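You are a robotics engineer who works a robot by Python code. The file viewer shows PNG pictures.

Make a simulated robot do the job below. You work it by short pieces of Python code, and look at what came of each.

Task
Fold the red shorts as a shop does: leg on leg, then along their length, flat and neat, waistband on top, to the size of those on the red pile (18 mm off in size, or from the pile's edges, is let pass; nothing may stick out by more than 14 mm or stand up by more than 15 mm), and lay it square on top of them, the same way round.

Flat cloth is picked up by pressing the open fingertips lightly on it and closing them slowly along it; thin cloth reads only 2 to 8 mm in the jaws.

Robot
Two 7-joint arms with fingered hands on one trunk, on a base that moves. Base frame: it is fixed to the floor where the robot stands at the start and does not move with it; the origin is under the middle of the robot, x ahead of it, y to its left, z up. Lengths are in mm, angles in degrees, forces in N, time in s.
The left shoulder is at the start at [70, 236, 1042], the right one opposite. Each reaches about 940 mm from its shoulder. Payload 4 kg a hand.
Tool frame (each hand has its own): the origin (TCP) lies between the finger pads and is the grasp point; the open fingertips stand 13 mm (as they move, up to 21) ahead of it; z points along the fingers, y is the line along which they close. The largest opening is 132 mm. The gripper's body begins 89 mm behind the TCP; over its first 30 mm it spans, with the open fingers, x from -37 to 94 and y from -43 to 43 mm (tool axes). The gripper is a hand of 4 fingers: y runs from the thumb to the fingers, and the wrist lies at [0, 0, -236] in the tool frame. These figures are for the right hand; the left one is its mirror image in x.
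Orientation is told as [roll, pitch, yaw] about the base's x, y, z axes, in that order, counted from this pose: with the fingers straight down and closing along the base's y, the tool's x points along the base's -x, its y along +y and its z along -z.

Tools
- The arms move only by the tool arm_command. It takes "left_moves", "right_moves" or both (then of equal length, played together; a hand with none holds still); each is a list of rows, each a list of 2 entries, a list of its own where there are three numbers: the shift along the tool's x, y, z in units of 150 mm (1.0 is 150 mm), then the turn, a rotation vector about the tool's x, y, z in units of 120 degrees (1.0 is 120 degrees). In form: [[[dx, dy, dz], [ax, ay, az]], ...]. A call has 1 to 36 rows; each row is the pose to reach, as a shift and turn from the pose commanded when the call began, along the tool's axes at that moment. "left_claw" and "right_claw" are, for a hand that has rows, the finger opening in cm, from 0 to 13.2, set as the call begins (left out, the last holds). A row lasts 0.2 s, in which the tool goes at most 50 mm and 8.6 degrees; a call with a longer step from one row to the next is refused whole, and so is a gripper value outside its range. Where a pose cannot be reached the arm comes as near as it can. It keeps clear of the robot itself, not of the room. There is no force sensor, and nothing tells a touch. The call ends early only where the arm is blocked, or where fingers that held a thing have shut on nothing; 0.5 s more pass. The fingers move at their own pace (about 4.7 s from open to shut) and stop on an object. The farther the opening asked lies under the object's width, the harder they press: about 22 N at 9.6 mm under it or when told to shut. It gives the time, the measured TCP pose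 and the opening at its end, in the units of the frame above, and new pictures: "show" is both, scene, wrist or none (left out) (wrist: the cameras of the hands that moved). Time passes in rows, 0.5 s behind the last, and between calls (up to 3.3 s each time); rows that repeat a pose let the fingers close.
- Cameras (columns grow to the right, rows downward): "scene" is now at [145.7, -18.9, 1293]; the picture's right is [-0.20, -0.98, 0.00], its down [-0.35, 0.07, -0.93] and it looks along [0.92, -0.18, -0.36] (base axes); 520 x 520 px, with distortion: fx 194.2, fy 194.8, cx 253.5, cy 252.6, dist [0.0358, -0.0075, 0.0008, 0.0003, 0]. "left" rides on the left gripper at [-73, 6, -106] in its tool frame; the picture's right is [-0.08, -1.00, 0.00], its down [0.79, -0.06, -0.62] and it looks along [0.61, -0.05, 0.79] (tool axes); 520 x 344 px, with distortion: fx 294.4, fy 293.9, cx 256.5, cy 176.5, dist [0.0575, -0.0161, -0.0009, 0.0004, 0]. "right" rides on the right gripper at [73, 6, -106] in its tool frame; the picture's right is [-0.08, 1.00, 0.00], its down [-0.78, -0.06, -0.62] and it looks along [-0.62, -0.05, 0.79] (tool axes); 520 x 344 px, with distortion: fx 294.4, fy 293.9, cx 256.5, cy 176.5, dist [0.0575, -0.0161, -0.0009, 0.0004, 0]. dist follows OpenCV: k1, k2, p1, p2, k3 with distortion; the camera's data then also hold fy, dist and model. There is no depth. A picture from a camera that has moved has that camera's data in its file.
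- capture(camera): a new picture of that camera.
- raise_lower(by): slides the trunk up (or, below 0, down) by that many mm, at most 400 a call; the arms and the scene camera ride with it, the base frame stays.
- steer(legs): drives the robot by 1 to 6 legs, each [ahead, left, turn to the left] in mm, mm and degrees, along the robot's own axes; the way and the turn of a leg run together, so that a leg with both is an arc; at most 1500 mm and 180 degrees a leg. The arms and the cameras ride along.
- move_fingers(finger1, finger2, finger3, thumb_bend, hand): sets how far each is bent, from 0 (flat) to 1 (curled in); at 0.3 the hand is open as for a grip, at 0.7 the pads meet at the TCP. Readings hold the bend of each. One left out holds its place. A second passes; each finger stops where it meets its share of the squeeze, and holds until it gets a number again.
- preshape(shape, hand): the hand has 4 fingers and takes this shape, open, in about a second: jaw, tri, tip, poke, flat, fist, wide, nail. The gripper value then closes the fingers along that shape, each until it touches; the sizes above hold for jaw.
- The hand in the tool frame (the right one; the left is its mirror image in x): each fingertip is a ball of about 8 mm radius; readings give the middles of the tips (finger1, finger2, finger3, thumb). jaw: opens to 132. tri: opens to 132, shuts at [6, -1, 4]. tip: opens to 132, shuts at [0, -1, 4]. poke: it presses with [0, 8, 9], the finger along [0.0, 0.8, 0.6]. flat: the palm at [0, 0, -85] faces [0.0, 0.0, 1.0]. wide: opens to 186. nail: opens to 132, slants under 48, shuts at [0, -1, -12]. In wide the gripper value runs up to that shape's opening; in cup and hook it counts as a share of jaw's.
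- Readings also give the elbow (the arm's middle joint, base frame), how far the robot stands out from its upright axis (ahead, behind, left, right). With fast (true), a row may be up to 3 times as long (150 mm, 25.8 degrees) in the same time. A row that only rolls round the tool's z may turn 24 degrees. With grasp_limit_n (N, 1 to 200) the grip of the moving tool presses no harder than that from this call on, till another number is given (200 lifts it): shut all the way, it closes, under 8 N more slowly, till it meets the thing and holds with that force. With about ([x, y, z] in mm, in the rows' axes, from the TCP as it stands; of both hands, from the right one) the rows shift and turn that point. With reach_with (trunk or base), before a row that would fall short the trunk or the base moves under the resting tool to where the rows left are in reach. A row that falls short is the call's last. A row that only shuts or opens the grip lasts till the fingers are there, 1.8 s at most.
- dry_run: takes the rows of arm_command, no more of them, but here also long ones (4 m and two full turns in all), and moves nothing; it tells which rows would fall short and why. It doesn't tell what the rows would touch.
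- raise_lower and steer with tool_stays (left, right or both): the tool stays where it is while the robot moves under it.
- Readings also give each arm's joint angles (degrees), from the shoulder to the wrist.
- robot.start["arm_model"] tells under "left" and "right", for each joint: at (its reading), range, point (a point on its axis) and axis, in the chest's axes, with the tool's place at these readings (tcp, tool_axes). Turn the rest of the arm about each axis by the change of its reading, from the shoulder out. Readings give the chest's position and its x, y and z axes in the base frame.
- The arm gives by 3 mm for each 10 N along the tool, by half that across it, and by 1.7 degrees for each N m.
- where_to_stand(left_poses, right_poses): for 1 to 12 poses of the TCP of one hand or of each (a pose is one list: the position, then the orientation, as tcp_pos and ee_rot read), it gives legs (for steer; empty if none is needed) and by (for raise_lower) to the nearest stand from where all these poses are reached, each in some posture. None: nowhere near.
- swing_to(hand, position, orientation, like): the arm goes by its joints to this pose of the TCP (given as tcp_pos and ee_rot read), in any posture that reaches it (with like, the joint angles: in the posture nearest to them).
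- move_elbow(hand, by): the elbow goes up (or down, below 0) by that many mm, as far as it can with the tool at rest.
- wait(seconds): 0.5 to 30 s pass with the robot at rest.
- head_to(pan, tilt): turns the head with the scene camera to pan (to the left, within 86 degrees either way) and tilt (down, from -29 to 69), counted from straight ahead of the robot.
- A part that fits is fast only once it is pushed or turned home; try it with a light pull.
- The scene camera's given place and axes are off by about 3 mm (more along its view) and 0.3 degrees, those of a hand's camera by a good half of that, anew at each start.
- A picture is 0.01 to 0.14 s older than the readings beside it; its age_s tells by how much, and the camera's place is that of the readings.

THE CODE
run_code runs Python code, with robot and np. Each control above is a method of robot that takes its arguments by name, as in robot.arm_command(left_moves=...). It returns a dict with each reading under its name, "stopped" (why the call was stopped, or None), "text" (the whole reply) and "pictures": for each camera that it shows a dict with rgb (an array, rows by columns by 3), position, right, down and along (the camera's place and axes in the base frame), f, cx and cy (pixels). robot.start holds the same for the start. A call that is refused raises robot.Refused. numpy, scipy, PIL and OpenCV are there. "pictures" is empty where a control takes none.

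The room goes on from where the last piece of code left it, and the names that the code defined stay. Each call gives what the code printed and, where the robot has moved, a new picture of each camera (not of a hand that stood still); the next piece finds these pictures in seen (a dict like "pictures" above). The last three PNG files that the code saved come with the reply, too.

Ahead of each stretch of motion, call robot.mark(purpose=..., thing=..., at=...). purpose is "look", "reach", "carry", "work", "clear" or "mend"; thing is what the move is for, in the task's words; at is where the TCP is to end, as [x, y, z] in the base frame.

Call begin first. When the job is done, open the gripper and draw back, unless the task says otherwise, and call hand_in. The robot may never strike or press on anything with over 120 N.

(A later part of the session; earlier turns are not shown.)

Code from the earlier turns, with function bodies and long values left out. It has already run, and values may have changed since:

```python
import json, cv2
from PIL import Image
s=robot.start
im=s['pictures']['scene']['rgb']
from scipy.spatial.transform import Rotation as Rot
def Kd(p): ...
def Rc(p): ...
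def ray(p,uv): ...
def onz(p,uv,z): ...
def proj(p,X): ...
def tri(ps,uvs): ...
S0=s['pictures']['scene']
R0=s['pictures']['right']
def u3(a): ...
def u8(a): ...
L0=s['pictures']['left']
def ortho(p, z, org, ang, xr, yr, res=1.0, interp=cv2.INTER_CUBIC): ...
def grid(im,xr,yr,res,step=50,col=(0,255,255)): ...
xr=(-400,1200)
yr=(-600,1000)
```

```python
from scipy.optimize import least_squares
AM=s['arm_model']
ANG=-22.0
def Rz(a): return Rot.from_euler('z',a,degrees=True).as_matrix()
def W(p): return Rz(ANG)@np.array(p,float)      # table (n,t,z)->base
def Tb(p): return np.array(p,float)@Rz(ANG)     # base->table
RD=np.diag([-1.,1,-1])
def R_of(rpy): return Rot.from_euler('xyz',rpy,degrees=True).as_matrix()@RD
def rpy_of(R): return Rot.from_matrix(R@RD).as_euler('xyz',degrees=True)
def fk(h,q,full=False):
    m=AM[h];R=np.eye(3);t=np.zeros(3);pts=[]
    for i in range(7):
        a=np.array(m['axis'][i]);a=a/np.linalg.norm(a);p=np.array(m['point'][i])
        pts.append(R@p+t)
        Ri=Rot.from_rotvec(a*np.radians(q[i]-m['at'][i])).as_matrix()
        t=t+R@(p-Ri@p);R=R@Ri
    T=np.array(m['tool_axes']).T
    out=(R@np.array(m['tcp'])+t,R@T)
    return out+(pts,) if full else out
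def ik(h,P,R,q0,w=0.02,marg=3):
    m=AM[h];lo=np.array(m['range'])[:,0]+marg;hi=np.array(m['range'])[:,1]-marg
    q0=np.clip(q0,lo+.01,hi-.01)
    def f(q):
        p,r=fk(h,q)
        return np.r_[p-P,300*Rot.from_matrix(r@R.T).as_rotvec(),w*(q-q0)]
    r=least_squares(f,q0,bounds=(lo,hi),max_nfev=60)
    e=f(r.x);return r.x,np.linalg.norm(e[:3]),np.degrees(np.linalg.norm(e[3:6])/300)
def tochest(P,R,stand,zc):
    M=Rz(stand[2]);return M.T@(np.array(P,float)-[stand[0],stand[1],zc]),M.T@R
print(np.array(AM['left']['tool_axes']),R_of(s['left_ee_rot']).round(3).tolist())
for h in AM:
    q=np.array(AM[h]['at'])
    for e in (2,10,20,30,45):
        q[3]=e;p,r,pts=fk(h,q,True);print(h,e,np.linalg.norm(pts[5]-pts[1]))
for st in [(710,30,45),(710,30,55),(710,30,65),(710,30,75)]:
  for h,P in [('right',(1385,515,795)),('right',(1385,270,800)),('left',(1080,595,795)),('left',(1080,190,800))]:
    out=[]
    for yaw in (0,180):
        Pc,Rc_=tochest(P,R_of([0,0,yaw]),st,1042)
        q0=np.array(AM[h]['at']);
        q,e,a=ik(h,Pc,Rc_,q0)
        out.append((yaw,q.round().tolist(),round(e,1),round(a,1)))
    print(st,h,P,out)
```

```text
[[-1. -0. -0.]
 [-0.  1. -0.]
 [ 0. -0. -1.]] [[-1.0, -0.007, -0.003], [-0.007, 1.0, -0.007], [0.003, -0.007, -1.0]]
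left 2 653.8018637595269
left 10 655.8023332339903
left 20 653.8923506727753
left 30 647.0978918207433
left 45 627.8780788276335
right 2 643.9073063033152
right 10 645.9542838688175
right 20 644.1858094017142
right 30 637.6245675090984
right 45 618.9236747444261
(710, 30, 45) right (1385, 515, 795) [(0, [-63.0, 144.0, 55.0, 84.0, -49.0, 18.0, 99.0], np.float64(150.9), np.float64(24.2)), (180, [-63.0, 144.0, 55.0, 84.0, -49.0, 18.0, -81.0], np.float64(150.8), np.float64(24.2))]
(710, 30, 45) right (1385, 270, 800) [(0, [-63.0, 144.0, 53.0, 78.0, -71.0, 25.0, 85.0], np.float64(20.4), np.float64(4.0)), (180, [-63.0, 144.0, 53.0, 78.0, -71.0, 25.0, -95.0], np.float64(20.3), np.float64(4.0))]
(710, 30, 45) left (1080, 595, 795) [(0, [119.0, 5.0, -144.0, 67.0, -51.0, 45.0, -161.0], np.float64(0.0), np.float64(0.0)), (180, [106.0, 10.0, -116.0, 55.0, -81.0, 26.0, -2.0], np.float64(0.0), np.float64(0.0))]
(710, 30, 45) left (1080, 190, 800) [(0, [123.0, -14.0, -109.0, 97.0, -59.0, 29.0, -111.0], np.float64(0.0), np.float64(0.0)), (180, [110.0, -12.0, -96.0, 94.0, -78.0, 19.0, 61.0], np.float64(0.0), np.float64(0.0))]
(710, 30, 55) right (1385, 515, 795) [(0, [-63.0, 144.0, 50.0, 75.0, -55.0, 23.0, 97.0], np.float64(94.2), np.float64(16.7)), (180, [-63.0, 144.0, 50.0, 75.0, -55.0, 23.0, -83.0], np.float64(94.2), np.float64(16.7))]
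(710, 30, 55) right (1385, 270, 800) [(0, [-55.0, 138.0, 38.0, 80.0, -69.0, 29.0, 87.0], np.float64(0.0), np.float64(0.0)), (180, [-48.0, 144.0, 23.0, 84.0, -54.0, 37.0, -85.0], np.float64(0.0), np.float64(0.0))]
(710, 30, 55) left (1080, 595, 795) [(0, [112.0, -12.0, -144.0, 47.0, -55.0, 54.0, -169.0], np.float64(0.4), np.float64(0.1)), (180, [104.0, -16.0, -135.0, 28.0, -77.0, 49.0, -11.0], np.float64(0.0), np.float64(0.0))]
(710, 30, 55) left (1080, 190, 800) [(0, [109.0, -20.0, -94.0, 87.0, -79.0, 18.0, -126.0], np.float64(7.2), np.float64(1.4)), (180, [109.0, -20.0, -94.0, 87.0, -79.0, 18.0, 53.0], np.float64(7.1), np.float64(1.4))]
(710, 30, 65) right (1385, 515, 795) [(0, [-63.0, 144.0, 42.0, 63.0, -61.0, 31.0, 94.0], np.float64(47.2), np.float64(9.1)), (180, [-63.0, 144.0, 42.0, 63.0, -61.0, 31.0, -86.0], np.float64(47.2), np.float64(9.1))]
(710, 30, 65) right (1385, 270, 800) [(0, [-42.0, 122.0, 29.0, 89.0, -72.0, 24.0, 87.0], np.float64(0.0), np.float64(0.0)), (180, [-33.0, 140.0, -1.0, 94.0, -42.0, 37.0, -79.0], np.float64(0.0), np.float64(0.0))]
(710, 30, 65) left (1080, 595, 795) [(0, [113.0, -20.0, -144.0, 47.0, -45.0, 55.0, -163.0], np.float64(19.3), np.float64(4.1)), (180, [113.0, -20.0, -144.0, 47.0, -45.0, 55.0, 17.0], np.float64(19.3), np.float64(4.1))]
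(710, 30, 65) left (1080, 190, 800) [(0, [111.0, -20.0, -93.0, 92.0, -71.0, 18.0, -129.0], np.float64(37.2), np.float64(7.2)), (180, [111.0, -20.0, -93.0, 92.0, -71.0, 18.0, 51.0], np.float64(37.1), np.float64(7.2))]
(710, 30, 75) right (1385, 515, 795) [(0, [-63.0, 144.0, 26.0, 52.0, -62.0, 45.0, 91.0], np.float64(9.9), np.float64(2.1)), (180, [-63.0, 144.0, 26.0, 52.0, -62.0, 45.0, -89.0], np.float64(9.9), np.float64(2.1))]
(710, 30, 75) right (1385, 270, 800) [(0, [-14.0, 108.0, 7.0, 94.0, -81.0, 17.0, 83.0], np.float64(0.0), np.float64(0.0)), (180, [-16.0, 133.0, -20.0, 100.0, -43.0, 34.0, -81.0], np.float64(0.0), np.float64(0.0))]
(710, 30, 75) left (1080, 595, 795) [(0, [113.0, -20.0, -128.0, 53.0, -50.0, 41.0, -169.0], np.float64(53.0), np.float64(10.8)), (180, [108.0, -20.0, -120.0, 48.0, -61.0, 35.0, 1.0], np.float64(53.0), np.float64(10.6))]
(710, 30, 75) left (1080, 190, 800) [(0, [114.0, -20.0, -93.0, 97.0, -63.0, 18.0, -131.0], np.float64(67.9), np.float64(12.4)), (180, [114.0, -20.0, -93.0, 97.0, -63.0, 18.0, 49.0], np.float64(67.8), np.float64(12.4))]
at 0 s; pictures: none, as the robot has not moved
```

```python
def rod(a,th):
    K=np.array([[0,-a[2],a[1]],[a[2],0,-a[0]],[-a[1],a[0],0]]);return np.eye(3)+np.sin(th)*K+(1-np.cos(th))*K@K
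MOD={}
for h in AM:
    m=AM[h];A=np.array(m['axis']);A/=np.linalg.norm(A,axis=1)[:,None]
    U,_,V=np.linalg.svd(np.array(m['tool_axes']).T)
    MOD[h]=(A,np.array(m['point']),np.array(m['at']),np.array(m['tcp']),U@V,np.array(m['range']))
def fkj(h,q):
    A,Pn,at,tcp,T,_=MOD[h];R=np.eye(3);t=np.zeros(3);pts=[];ax=[]
    for i in range(7):
        pts.append(R@Pn[i]+t);ax.append(R@A[i]);Ri=rod(A[i],np.radians(q[i]-at[i]))
        t=t+R@(Pn[i]-Ri@Pn[i]);R=R@Ri
    p=R@tcp+t;pts=np.array(pts);ax=np.array(ax)
    J=np.vstack([np.cross(ax,p-pts).T,300*ax.T])*np.pi/180
    return p,R@T,J,pts
def ik(h,P,R,q0,w=0.05,marg=3):
    rg=MOD[h][5];lo=rg[:,0]+marg;hi=rg[:,1]-marg;q0=np.clip(q0,lo+.01,hi-.01);c={}
    def f(q):
        p,r,J,_=fkj(h,q);c['J']=J
        return np.r_[p-P,300*Rot.from_matrix(r@R.T).as_rotvec(),w*(q-q0)]
    def j(q): return np.vstack([fkj(h,q)[2],w*np.eye(7)])
    r=least_squares(f,q0,j,bounds=(lo,hi),max_nfev=40)
    e=r.fun;return r.x,float(np.linalg.norm(e[:3])),float(np.degrees(np.linalg.norm(e[3:6])/300))
def Rtilt(yaw,tdir,tilt):
    # fingers lean so that the tips point toward direction tdir
    ax=np.array([np.sin(np.radians(tdir)),-np.cos(np.radians(tdir)),0])
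    return rod(ax,np.radians(tilt))@R_of([0,0,yaw])
def best(h,P,R,st,zc):
    Pc,Rc_=tochest(P,R,st,zc);b=None
    for q0 in ([110,0,-120,50,-60,45,0],[70,20,-80,60,-70,-20,0],[60,10,-10,50,0,-100,0]):
        for q7 in (-90,90):
            q0=np.array(q0,float);q0[6]=q7
            q,e,a=ik(h,Pc,Rc_,q0)
            if b is None or e+a*5<b[1]+b[2]*5-.5:b=(q,e,a)
        if b[1]<1:break
    return b
for hd in (45,55,65):
  for zc in (1042,1130):
    st=(715,38,hd)
    for h,P,tl in [('right',(1385,515,795),0),('right',(1385,515,795),15),('right',(1385,515,795),25),('right',(1385,270,800),0),('left',(1080,595,795),0),('left',(1080,190,800),0),('left',(1080,190,800),15)]:
        q,e,a=best(h,P,Rtilt(0,50 if h=='right' else 0,tl),st,zc)
        print(hd,zc,h,P,tl,q.round().astype(int).tolist(),round(e,1),round(a,1))
```

```text
45 1042 right (1385, 515, 795) 0 [84, -7, -1, 10, 0, -90, -37] 26.2 3.9
45 1042 right (1385, 515, 795) 15 [87, -3, -12, 5, -42, -72, 2] 0.1 0.0
45 1042 right (1385, 515, 795) 25 [105, 6, -128, 45, -52, 20, 95] 0.0 0.0
45 1042 right (1385, 270, 800) 0 [118, 28, -135, 71, -68, 33, 84] 0.0 0.0
45 1042 left (1080, 595, 795) 0 [120, 5, -144, 70, -50, 44, -159] 0.0 0.0
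45 1042 left (1080, 190, 800) 0 [124, -14, -108, 99, -58, 29, -109] 0.0 0.0
45 1042 left (1080, 190, 800) 15 [124, -8, -106, 113, -55, 8, -101] 0.0 0.0
45 1130 right (1385, 515, 795) 0 [77, -7, -2, 10, 0, -83, -37] 30.5 4.5
45 1130 right (1385, 515, 795) 15 [68, -4, -7, 25, -21, -78, -17] 0.0 0.0
45 1130 right (1385, 515, 795) 25 [96, 5, -129, 41, -46, 16, 95] 0.0 0.0
45 1130 right (1385, 270, 800) 0 [109, 29, -135, 71, -61, 27, 87] 0.0 0.0
45 1130 left (1080, 595, 795) 0 [111, 5, -144, 68, -46, 37, -157] 0.0 0.0
45 1130 left (1080, 190, 800) 0 [115, -18, -116, 97, -54, 20, -109] 0.0 0.0
45 1130 left (1080, 190, 800) 15 [115, -13, -115, 111, -50, -2, -102] 0.0 0.0
55 1042 right (1385, 515, 795) 0 [83, 3, 1, 11, -3, -95, -36] 0.6 0.1
55 1042 right (1385, 515, 795) 15 [106, 14, -134, 42, -60, 31, 91] 0.0 0.0
55 1042 right (1385, 515, 795) 25 [110, 24, -129, 63, -52, 12, 99] 0.0 0.0
55 1042 right (1385, 270, 800) 0 [125, 45, -139, 82, -71, 27, 87] 0.0 0.0
55 1042 left (1080, 595, 795) 0 [114, -11, -144, 53, -51, 53, -164] 0.1 0.0
55 1042 left (1080, 190, 800) 0 [110, -20, -94, 89, -78, 19, -124] 7.9 1.6
55 1042 left (1080, 190, 800) 15 [125, -16, -104, 106, -52, 11, -108] 0.0 0.0
55 1130 right (1385, 515, 795) 0 [77, 3, 1, 10, -1, -86, -38] 4.8 0.7
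55 1130 right (1385, 515, 795) 15 [98, 14, -132, 40, -54, 26, 93] 0.0 0.0
55 1130 right (1385, 515, 795) 25 [101, 24, -129, 61, -46, 7, 100] 0.0 0.0
55 1130 right (1385, 270, 800) 0 [115, 45, -139, 82, -62, 21, 89] 0.0 0.0
55 1130 left (1080, 595, 795) 0 [105, -11, -144, 50, -49, 45, -164] 0.1 0.0
55 1130 left (1080, 190, 800) 0 [93, -20, -96, 87, -81, 3, -128] 10.5 2.2
55 1130 left (1080, 190, 800) 15 [112, -20, -110, 103, -53, 0, -111] 0.0 0.0
65 1042 right (1385, 515, 795) 0 [76, 17, 19, 23, -59, -107, 11] 0.0 0.0
65 1042 right (1385, 515, 795) 15 [113, 34, -133, 61, -61, 21, 95] 0.0 0.0
65 1042 right (1385, 515, 795) 25 [116, 41, -133, 76, -54, 6, 101] 0.1 0.0
65 1042 right (1385, 270, 800) 0 [134, 63, -141, 89, -80, 19, 85] 0.1 0.0
65 1042 left (1080, 595, 795) 0 [113, -20, -143, 48, -45, 55, -163] 16.1 3.5
65 1042 left (1080, 190, 800) 0 [112, -20, -93, 94, -70, 19, -127] 37.6 7.2
65 1042 left (1080, 190, 800) 15 [109, -20, -91, 100, -68, 4, -122] 10.5 2.0
65 1130 right (1385, 515, 795) 0 [60, 12, 1, 40, 25, -102, -61] 0.0 0.0
65 1130 right (1385, 515, 795) 15 [104, 34, -133, 60, -53, 16, 97] 0.0 0.0
65 1130 right (1385, 515, 795) 25 [107, 41, -133, 74, -46, 1, 102] 0.1 0.0
65 1130 right (1385, 270, 800) 0 [123, 64, -142, 90, -68, 14, 87] 0.1 0.0
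65 1130 left (1080, 595, 795) 0 [74, -20, -12, 14, -66, -81, 114] 16.7 2.9
65 1130 left (1080, 190, 800) 0 [88, -20, -92, 90, -81, -2, -136] 40.2 8.0
65 1130 left (1080, 190, 800) 15 [20, -20, -73, 101, 28, -112, 76] 7.5 1.6
at 0 s; pictures: none, as the robot has not moved
```

```python
LOG=[]
def st(r):
    global last
    last=r;LOG.append(r)
    print('t',r['clock'],'stopped',r['stopped'],'base',r['robot x, y, heading'],Tb([*r['robot x, y, heading'][:2],0])[:2],'chest z',r['chest position'][2])
    for h in ('left','right'):
        R=Rz(-ANG)@R_of(r[h+'_ee_rot'])
        print(' ',h,'T',Tb(r[h+'_tcp_pos']),'rpyT',rpy_of(R),'open',r[h+'_opening'],'q',np.round(r[h+'_joint angles']).astype(int).tolist())
    return r
tgt=W([490,-5,0]);print(tgt)
robot.mark(purpose='reach',thing='red shorts',at=W([1385,515,900]).tolist())
d=Rz(-0.3)@(tgt-[0.9,1.1,0])
r=st(robot.steer(legs=[[float(d[0]),float(d[1]),0]]))
r=st(robot.head_to(pan=-5,tilt=48))
S1=r['pictures']['scene']
R1=robot.capture(camera='right');print(R1.keys())
```

```text
[ 452.4 -188.2    0. ]
t 3.5 stopped None base [450.2, -189.9, -0.3] [488.6  -7.4] chest z 1041.9
  left T [942.5 359.6 951.2] rpyT [-0.4  0.2 22.2] open 131.8 q [138, 22, -128, 90, -75, 44, -120]
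  right T [1081.4 -122.  1011.8] rpyT [-0.   0.1 21.5] open 131.8 q [-25, 146, 37, 94, -82, 48, 39]
t 4.8 stopped None base [450.3, -189.9, -0.3] [488.6  -7.4] chest z 1041.9
  left T [942.2 359.4 951.6] rpyT [-0.4  0.2 22.2] open 131.8 q [138, 22, -128, 90, -75, 44, -120]
  right T [1081.  -122.  1012.1] rpyT [ 0.   0.  21.5] open 131.8 q [-25, 146, 37, 94, -82, 48, 39]
dict_keys(['stopped', 'text', 'taken', 'pictures'])
at 5 s; pictures: scene, right, left
```

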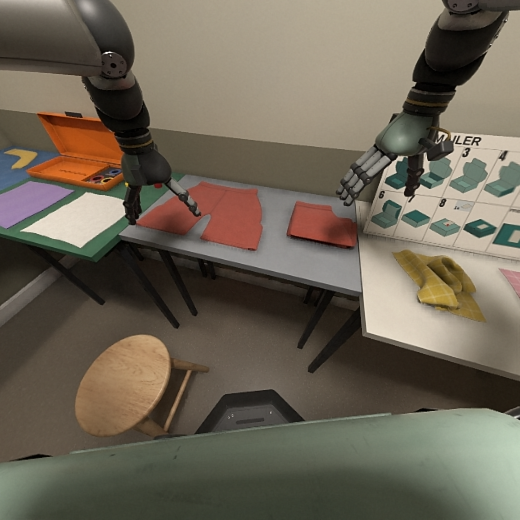

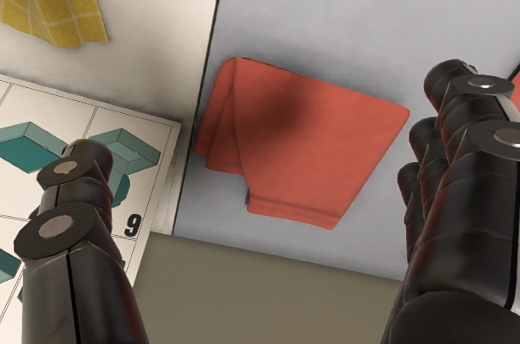

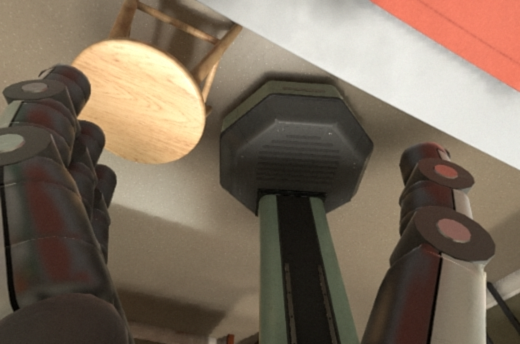

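```python
S1=seen['scene'];R1=seen['right'];L1=seen['left']
Image.fromarray(R1['rgb'][30:260,170:430][::-1,::-1]).resize((1560,1380),Image.LANCZOS).save('a.png')
Image.fromarray(S1['rgb'][160:280,110:380]).resize((1620,720),Image.LANCZOS).save('b.png')
xr=(200,1200);yr=(-400,700)
Image.fromarray(np.vstack([grid(ortho(S1,0,(0,0),ANG,xr,yr,1.2),xr,yr,1.2,100),grid(ortho(L1,0,(0,0),ANG,xr,yr,1.2),xr,yr,1.2,100)])).save('c.png')
```

```text
at 5 s; pictures: a.png, b.png, c.png
```

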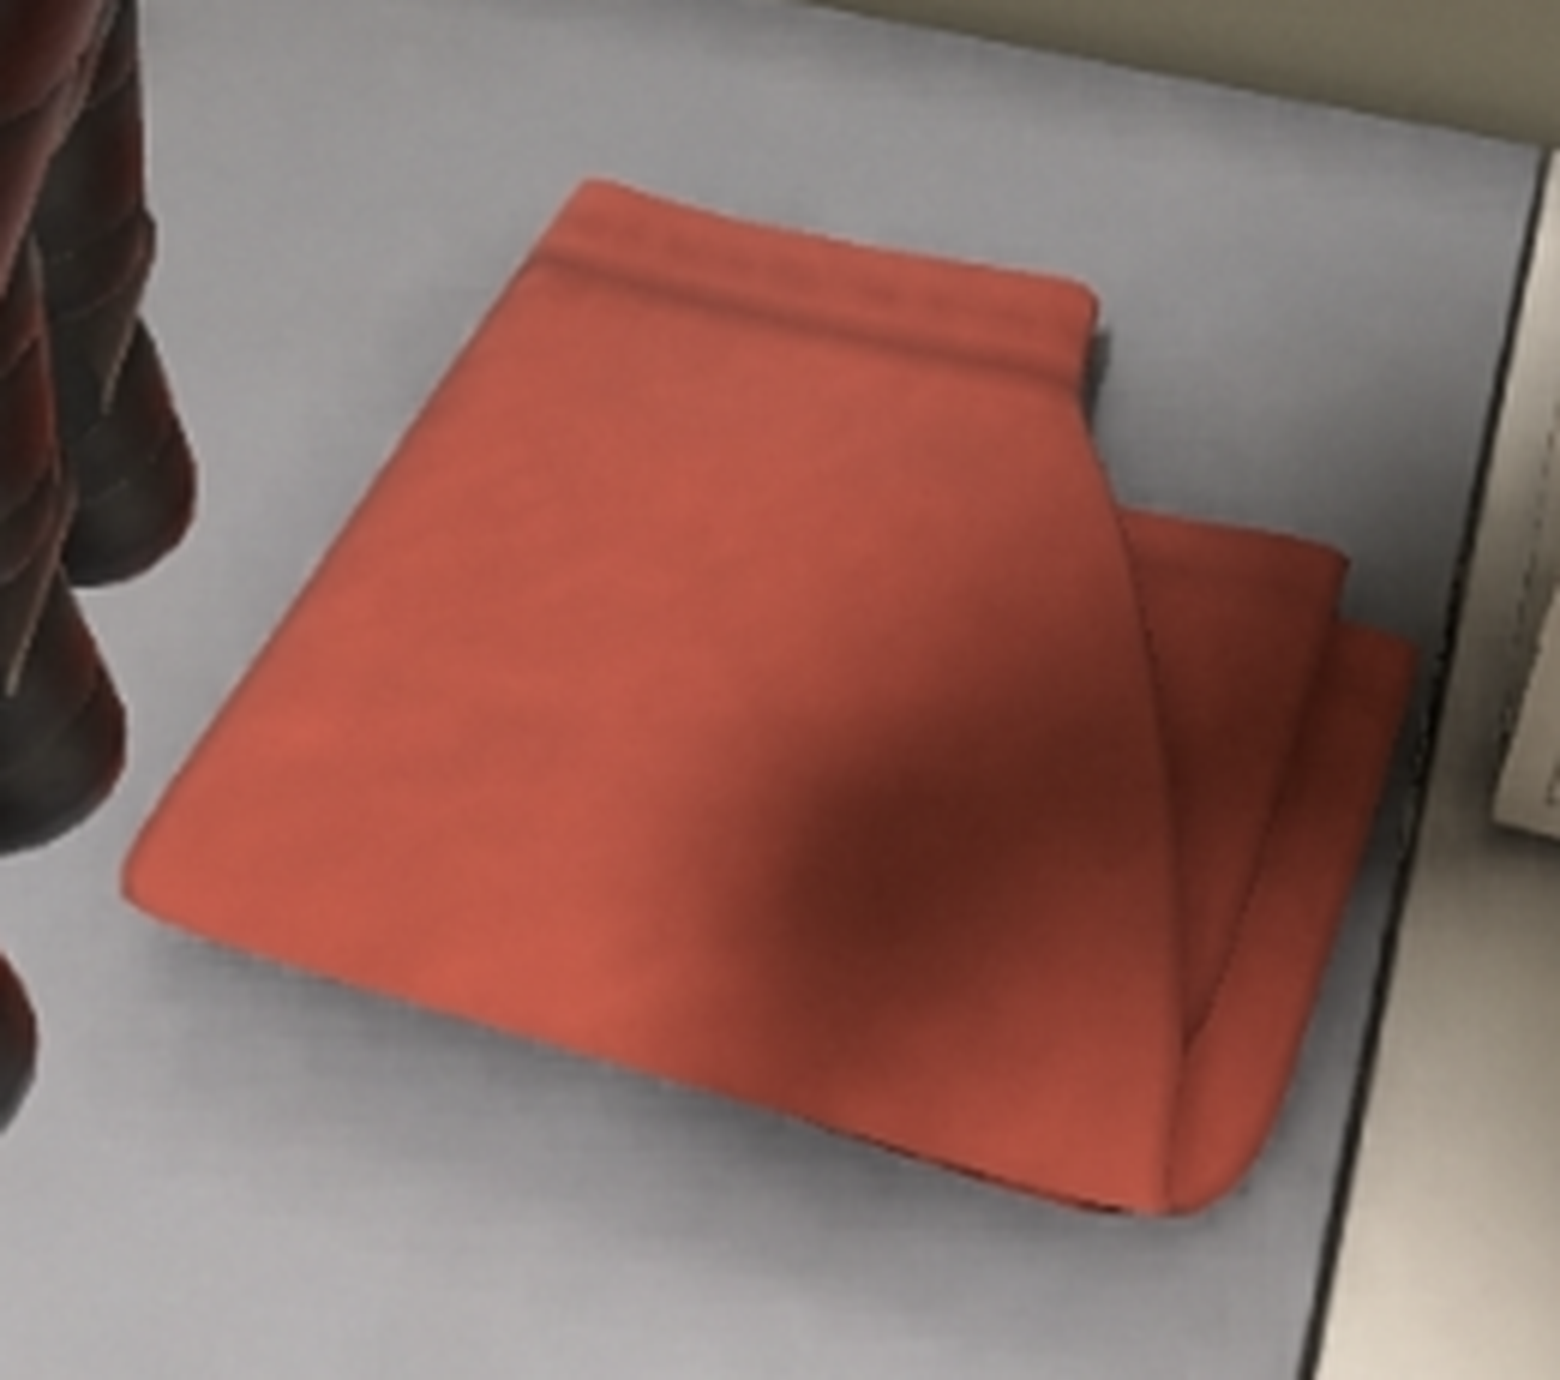

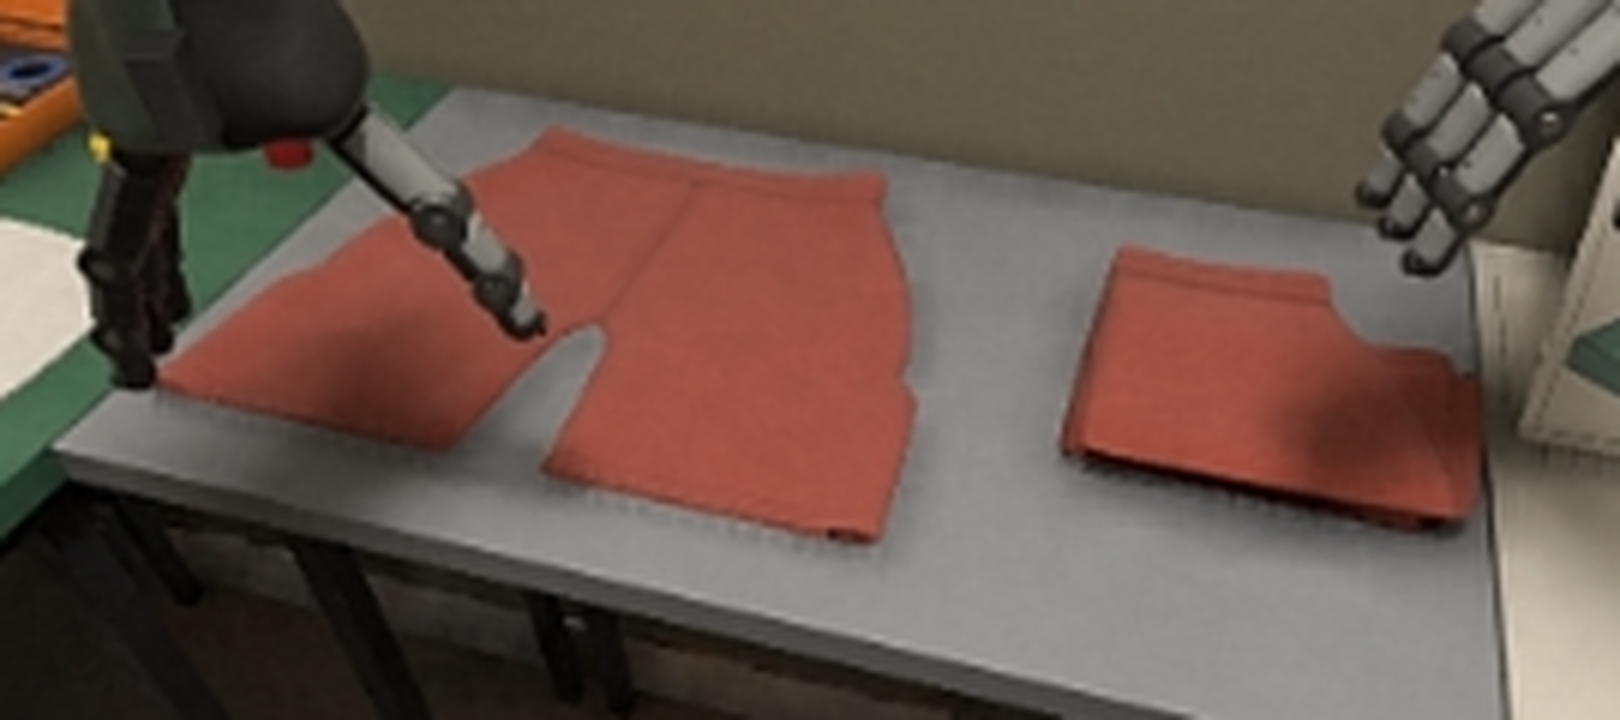

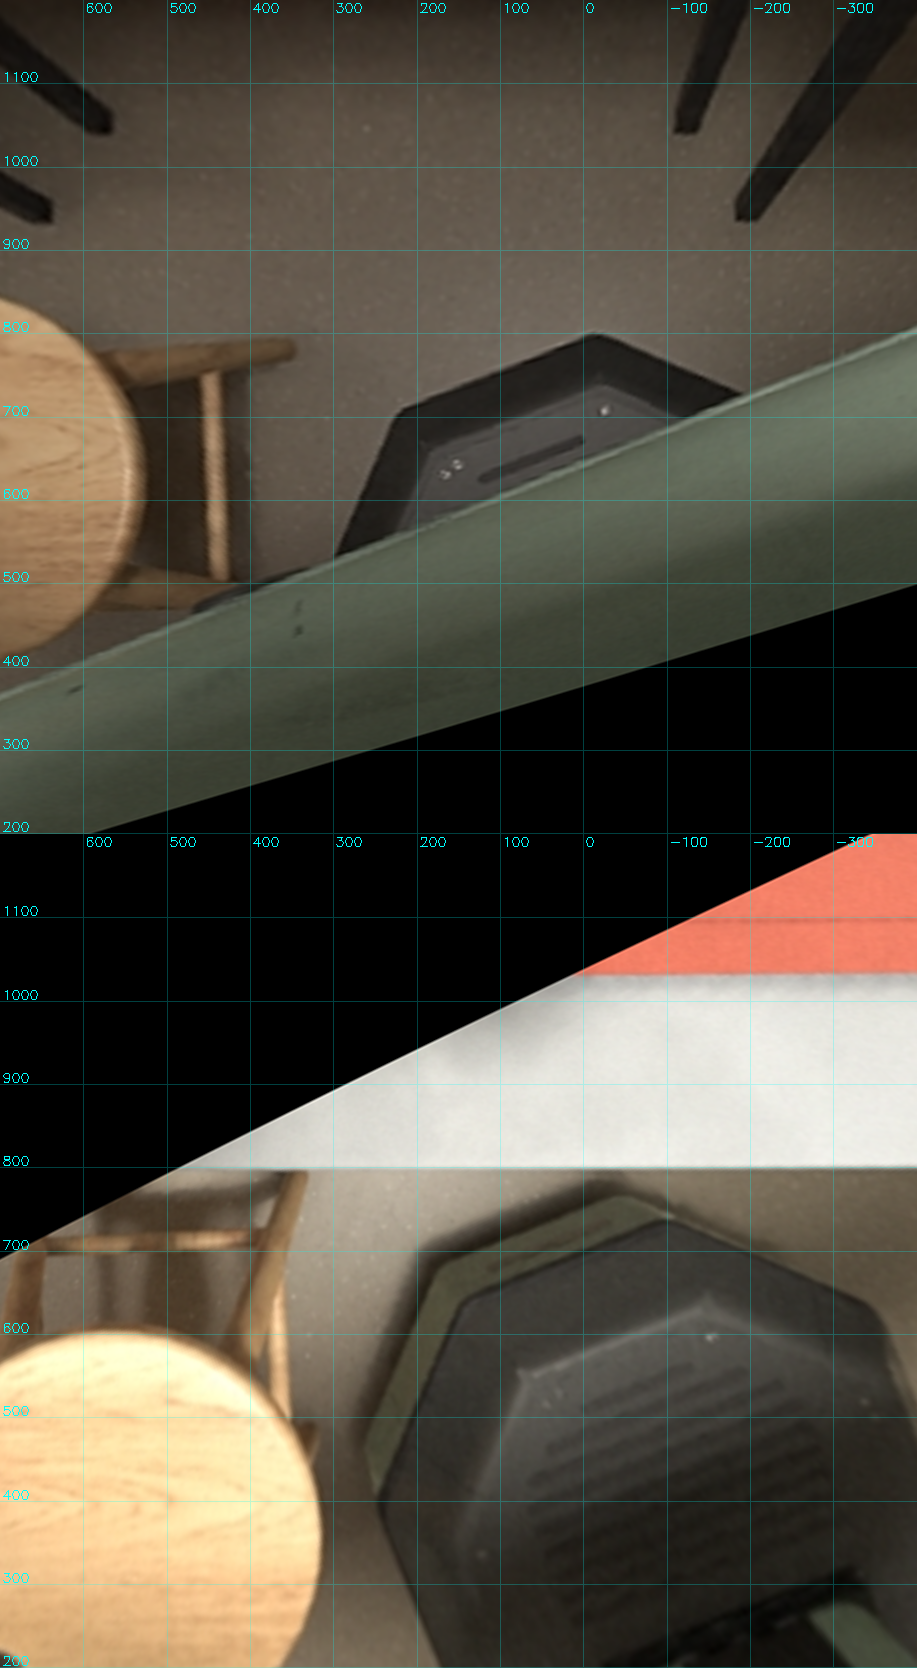

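```python
def ua(a): # a.png -> R1
    a=(np.array(a,float)+.5)/6-.5; return np.array([429,259])-a
def ub(a): return (np.array(a,float)+.5)/6-.5+[110,160]
for nm,a,b in [('waist L',(588,178),(1120,246)),('waist R',(1098,285),(1327,274)),('band L',(540,255),(1114,268)),('band R',(1080,385),(1333,305)),('near L',(122,890),(1066,440)),('near R top',(1165,1212),(1448,515)),('hem top R',(1350,555),(1452,353)),('table far R',(1545,148),(1470,240))]:
    X,e=tri([R1,S1],[ua(a),ub(b)]);print(nm,Tb(X),e)
print('white corner',[ (Tb(X),e) for X,e in [tri([S0,S1,R0],[u3([1000,925]),(363,331),u3([502,618])])]])
print('grey corner',[ (Tb(X),e) for X,e in [tri([S0,S1],[u8([120,472]),ub([55,450])])]])
for z in (770,775,780,785,790):
    print(z,'L1 edge',Tb(onz(L1,[[238,23],[400,104],[515,163]],z))[:,0],'S1',Tb(onz(S1,ub([[55,450],[1190,718]]),z))[:,0],'R0',Tb(onz(R0,u3([[482,752],[1188,884]]),z))[:,0],'S0',Tb(onz(S0,u8([[120,472],[1200,578]]),z))[:,0], 'far',Tb(onz(R1,ua([[1545,148],[820,2]]),z))[:,0],Tb(onz(S1,ub([[1470,240],[455,88]]),z))[:,0])
xr=(1100,1460);yr=(-220,140)
Image.fromarray(grid(ortho(R1,815,(0,0),ANG,xr,yr,.3),xr,yr,.3,20)).save('a.png')
xr=(950,1480);yr=(-200,680)
Image.fromarray(grid(ortho(S1,783,(0,0),ANG,xr,yr,.6),xr,yr,.6,50)).save('b.png')
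Image.fromarray(np.clip((R0['rgb'][285:344,135:400][::-1,::-1]/255.)**.6*255,0,255).astype(np.uint8)).resize((1590,354),Image.LANCZOS).save('c.png')
```

```text
waist L [1305.    64.8  814.6] [0.0, 0.0]
waist R [1309.4  -67.3  813.5] [2.0, 2.0]
band L [1276.6   64.3  815.3] [0.9, 0.9]
band R [1276.5  -72.1  813.7] [1.9, 1.9]
near L [1104.6   63.   815. ] [2.9, 2.9]
near R top [1102.7 -134.9  817.7] [3.2, 3.2]
hem top R [1245.1 -140.4  815.4] [2.3, 2.3]
table far R [1425.9 -167.1  784.5] [1.6, 1.6]
white corner [(array([ 855.6, -163.1,  794.3]), [4.6, 5.4, 7.9])]
grey corner [(array([950.4, 605.6, 802.7]), [1.1, 1.1])]
770 L1 edge [950.9 955.7 956.3] S1 [973.9 975.9] R0 [1002.7 1002.4] S0 [1005.9 1005.3] far [1442.  1445.5] [1453.3 1446.7]
775 L1 edge [951.9 956.6 957.2] S1 [970.2 972.1] R0 [995.8 995.5] S0 [997.7 997.1] far [1435.8 1439.3] [1444.6 1438.1]
780 L1 edge [952.9 957.5 958.1] S1 [966.5 968.4] R0 [988.9 988.6] S0 [989.4 988.8] far [1429.6 1433. ] [1435.9 1429.4]
785 L1 edge [953.9 958.4 959. ] S1 [962.8 964.7] R0 [982.  981.7] S0 [981.1 980.6] far [1423.5 1426.8] [1427.2 1420.8]
790 L1 edge [954.9 959.3 959.9] S1 [959.1 960.9] R0 [975.2 974.9] S0 [972.9 972.3] far [1417.3 1420.6] [1418.5 1412.2]
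at 5 s; pictures: a.png, b.png, c.png
```

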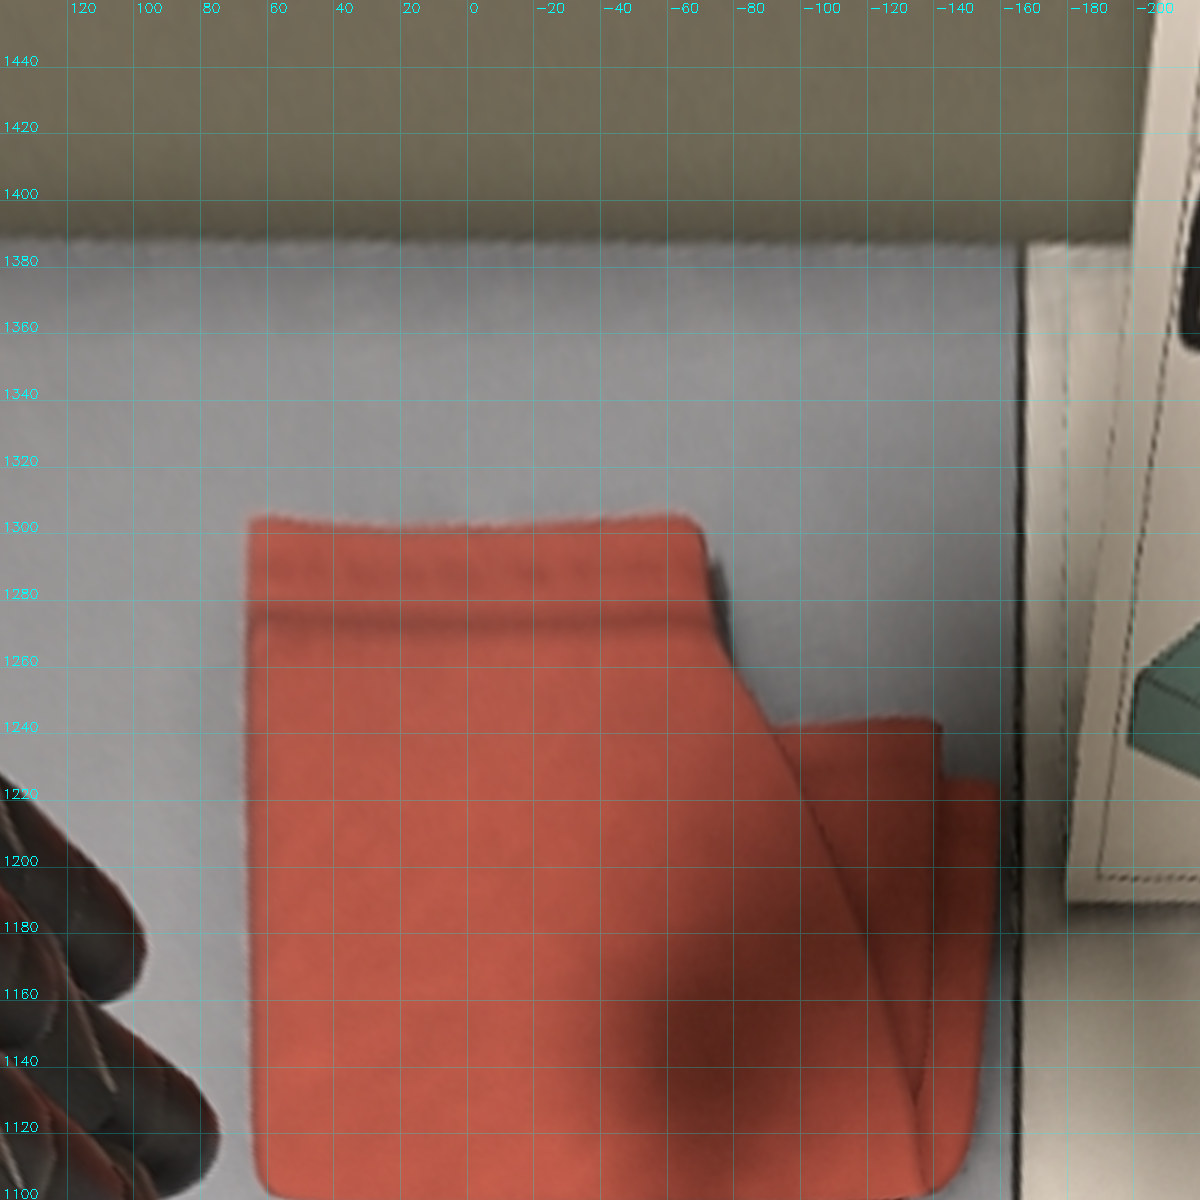

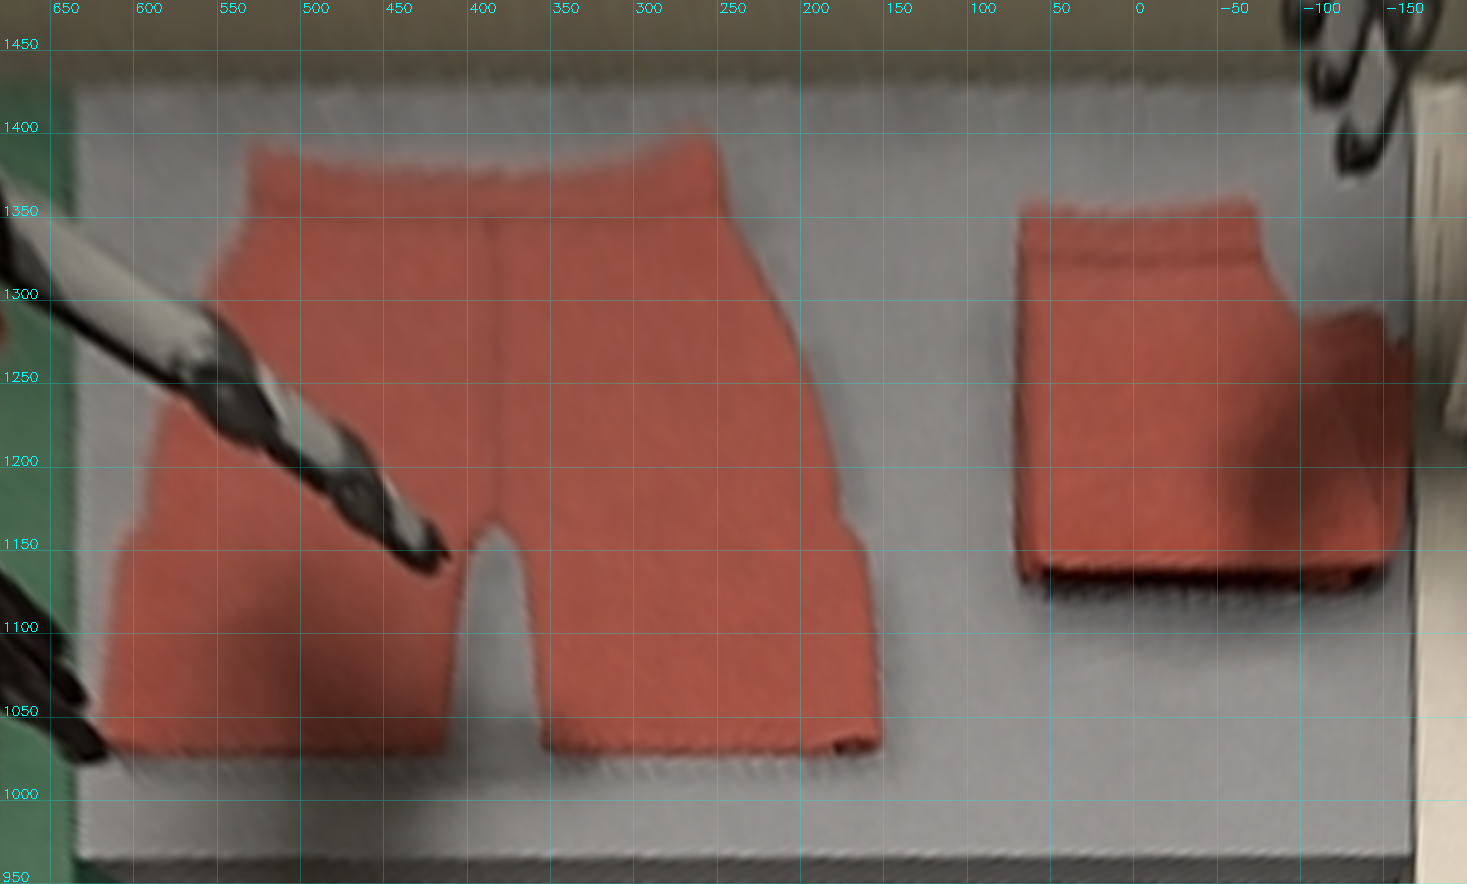

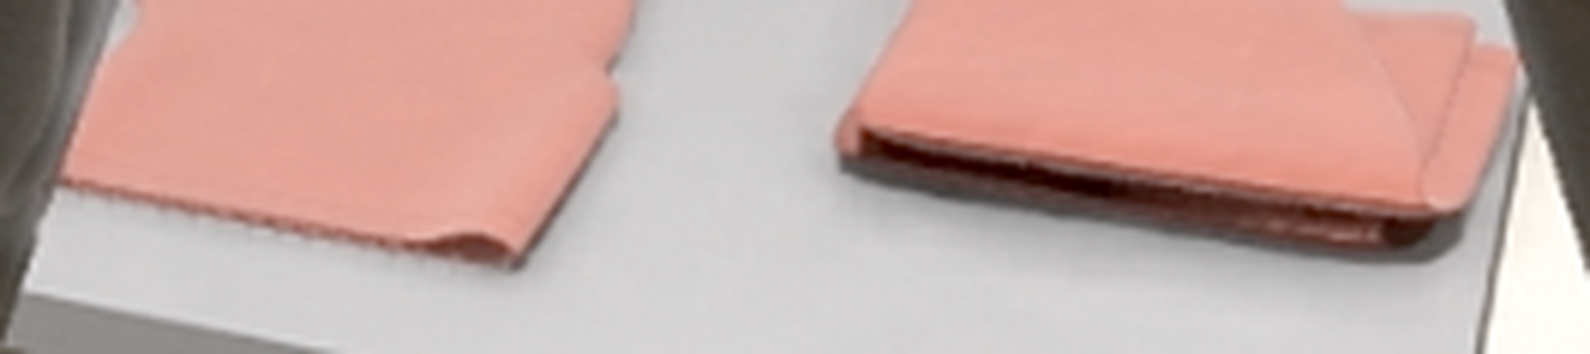

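```python
def uc(a):
    a=(np.array(a,float)+.5)/6-.5; return np.array([399,343])-a
for nm,a,c in [('near L',(125,895),(862,125)),('near R top',(1165,1212),(1428,208)),('hem top R',(1350,555),(1472,17)),('hem low R',(1420,650),(1517,50)),('junction',(1122,510),(1345,12))]:
    X,e=tri([R1,R0],[ua(a),uc(c)]);print(nm,Tb(X),e)
for nm,a,c in [('waist L',(588,178),(987,305)),('waist R',(1098,285),(1157,314)),('hem top R',(1350,555),(1255,352))]:
    X,e=tri([R1,S0],[ua(a),u8(c)]);print(nm,Tb(X),e)
for z in (795,800,805):
    print(z,'L1 edge',Tb(onz(L1,[[238,23],[400,104],[515,163]],z))[:,0],'S1',Tb(onz(S1,ub([[55,450],[1190,718]]),z))[:,0],'R0',Tb(onz(R0,u3([[482,752],[1188,884]]),z))[:,0],'S0',Tb(onz(S0,u8([[120,472],[1200,578]]),z))[:,0], 'far',Tb(onz(R1,ua([[1545,148],[820,2]]),z))[:,0],Tb(onz(S1,ub([[1470,240],[455,88]]),z))[:,0],Tb(onz(S0,u8([[388,243],[1262,303]]),z))[:,0])
Image.fromarray(np.clip((S1['rgb'][190:260,278:368]/255.)**.6*255,0,255).astype(np.uint8)).resize((1440,1120),Image.LANCZOS).save('a.png')
Image.fromarray(np.clip((R0['rgb'][290:344,140:270][::-1,::-1]/255.)**.45*255,0,255).astype(np.uint8)).resize((1560,648),Image.LANCZOS).save('b.png')
xr=(930,1430);yr=(-200,680)
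Image.fromarray(grid(ortho(S1,802,(0,0),ANG,xr,yr,.6),xr,yr,.6,50)).save('c.png')
```

```text
near L [1096.7   44.6  831. ] [3.0, 3.0]
near R top [1097.8 -141.3  828.7] [3.3, 3.3]
hem top R [1232.3 -143.6  829.8] [1.3, 1.3]
hem low R [1214.9 -161.1  828. ] [1.4, 1.4]
junction [1231.3  -97.8  827.4] [3.0, 3.0]
waist L [1302.7   63.6  817.8] [0.9, 0.9]
waist R [1302.2  -68.6  820.2] [2.0, 2.0]
hem top R [1241.1 -137.9  820.4] [4.6, 4.6]
795 L1 edge [955.8 960.2 960.8] S1 [955.4 957.2] R0 [968.3 968. ] S0 [964.6 964.1] far [1411.2 1414.4] [1409.9 1403.6] [1408.4 1407.7]
800 L1 edge [956.8 961.1 961.7] S1 [951.6 953.5] R0 [961.4 961.1] S0 [956.4 955.8] far [1405.  1408.2] [1401.2 1395. ] [1395.7 1395. ]
805 L1 edge [957.8 962.  962.6] S1 [947.9 949.7] R0 [954.5 954.2] S0 [948.1 947.5] far [1398.8 1402. ] [1392.5 1386.3] [1383.  1382.3]
at 5 s; pictures: a.png, b.png, c.png
```

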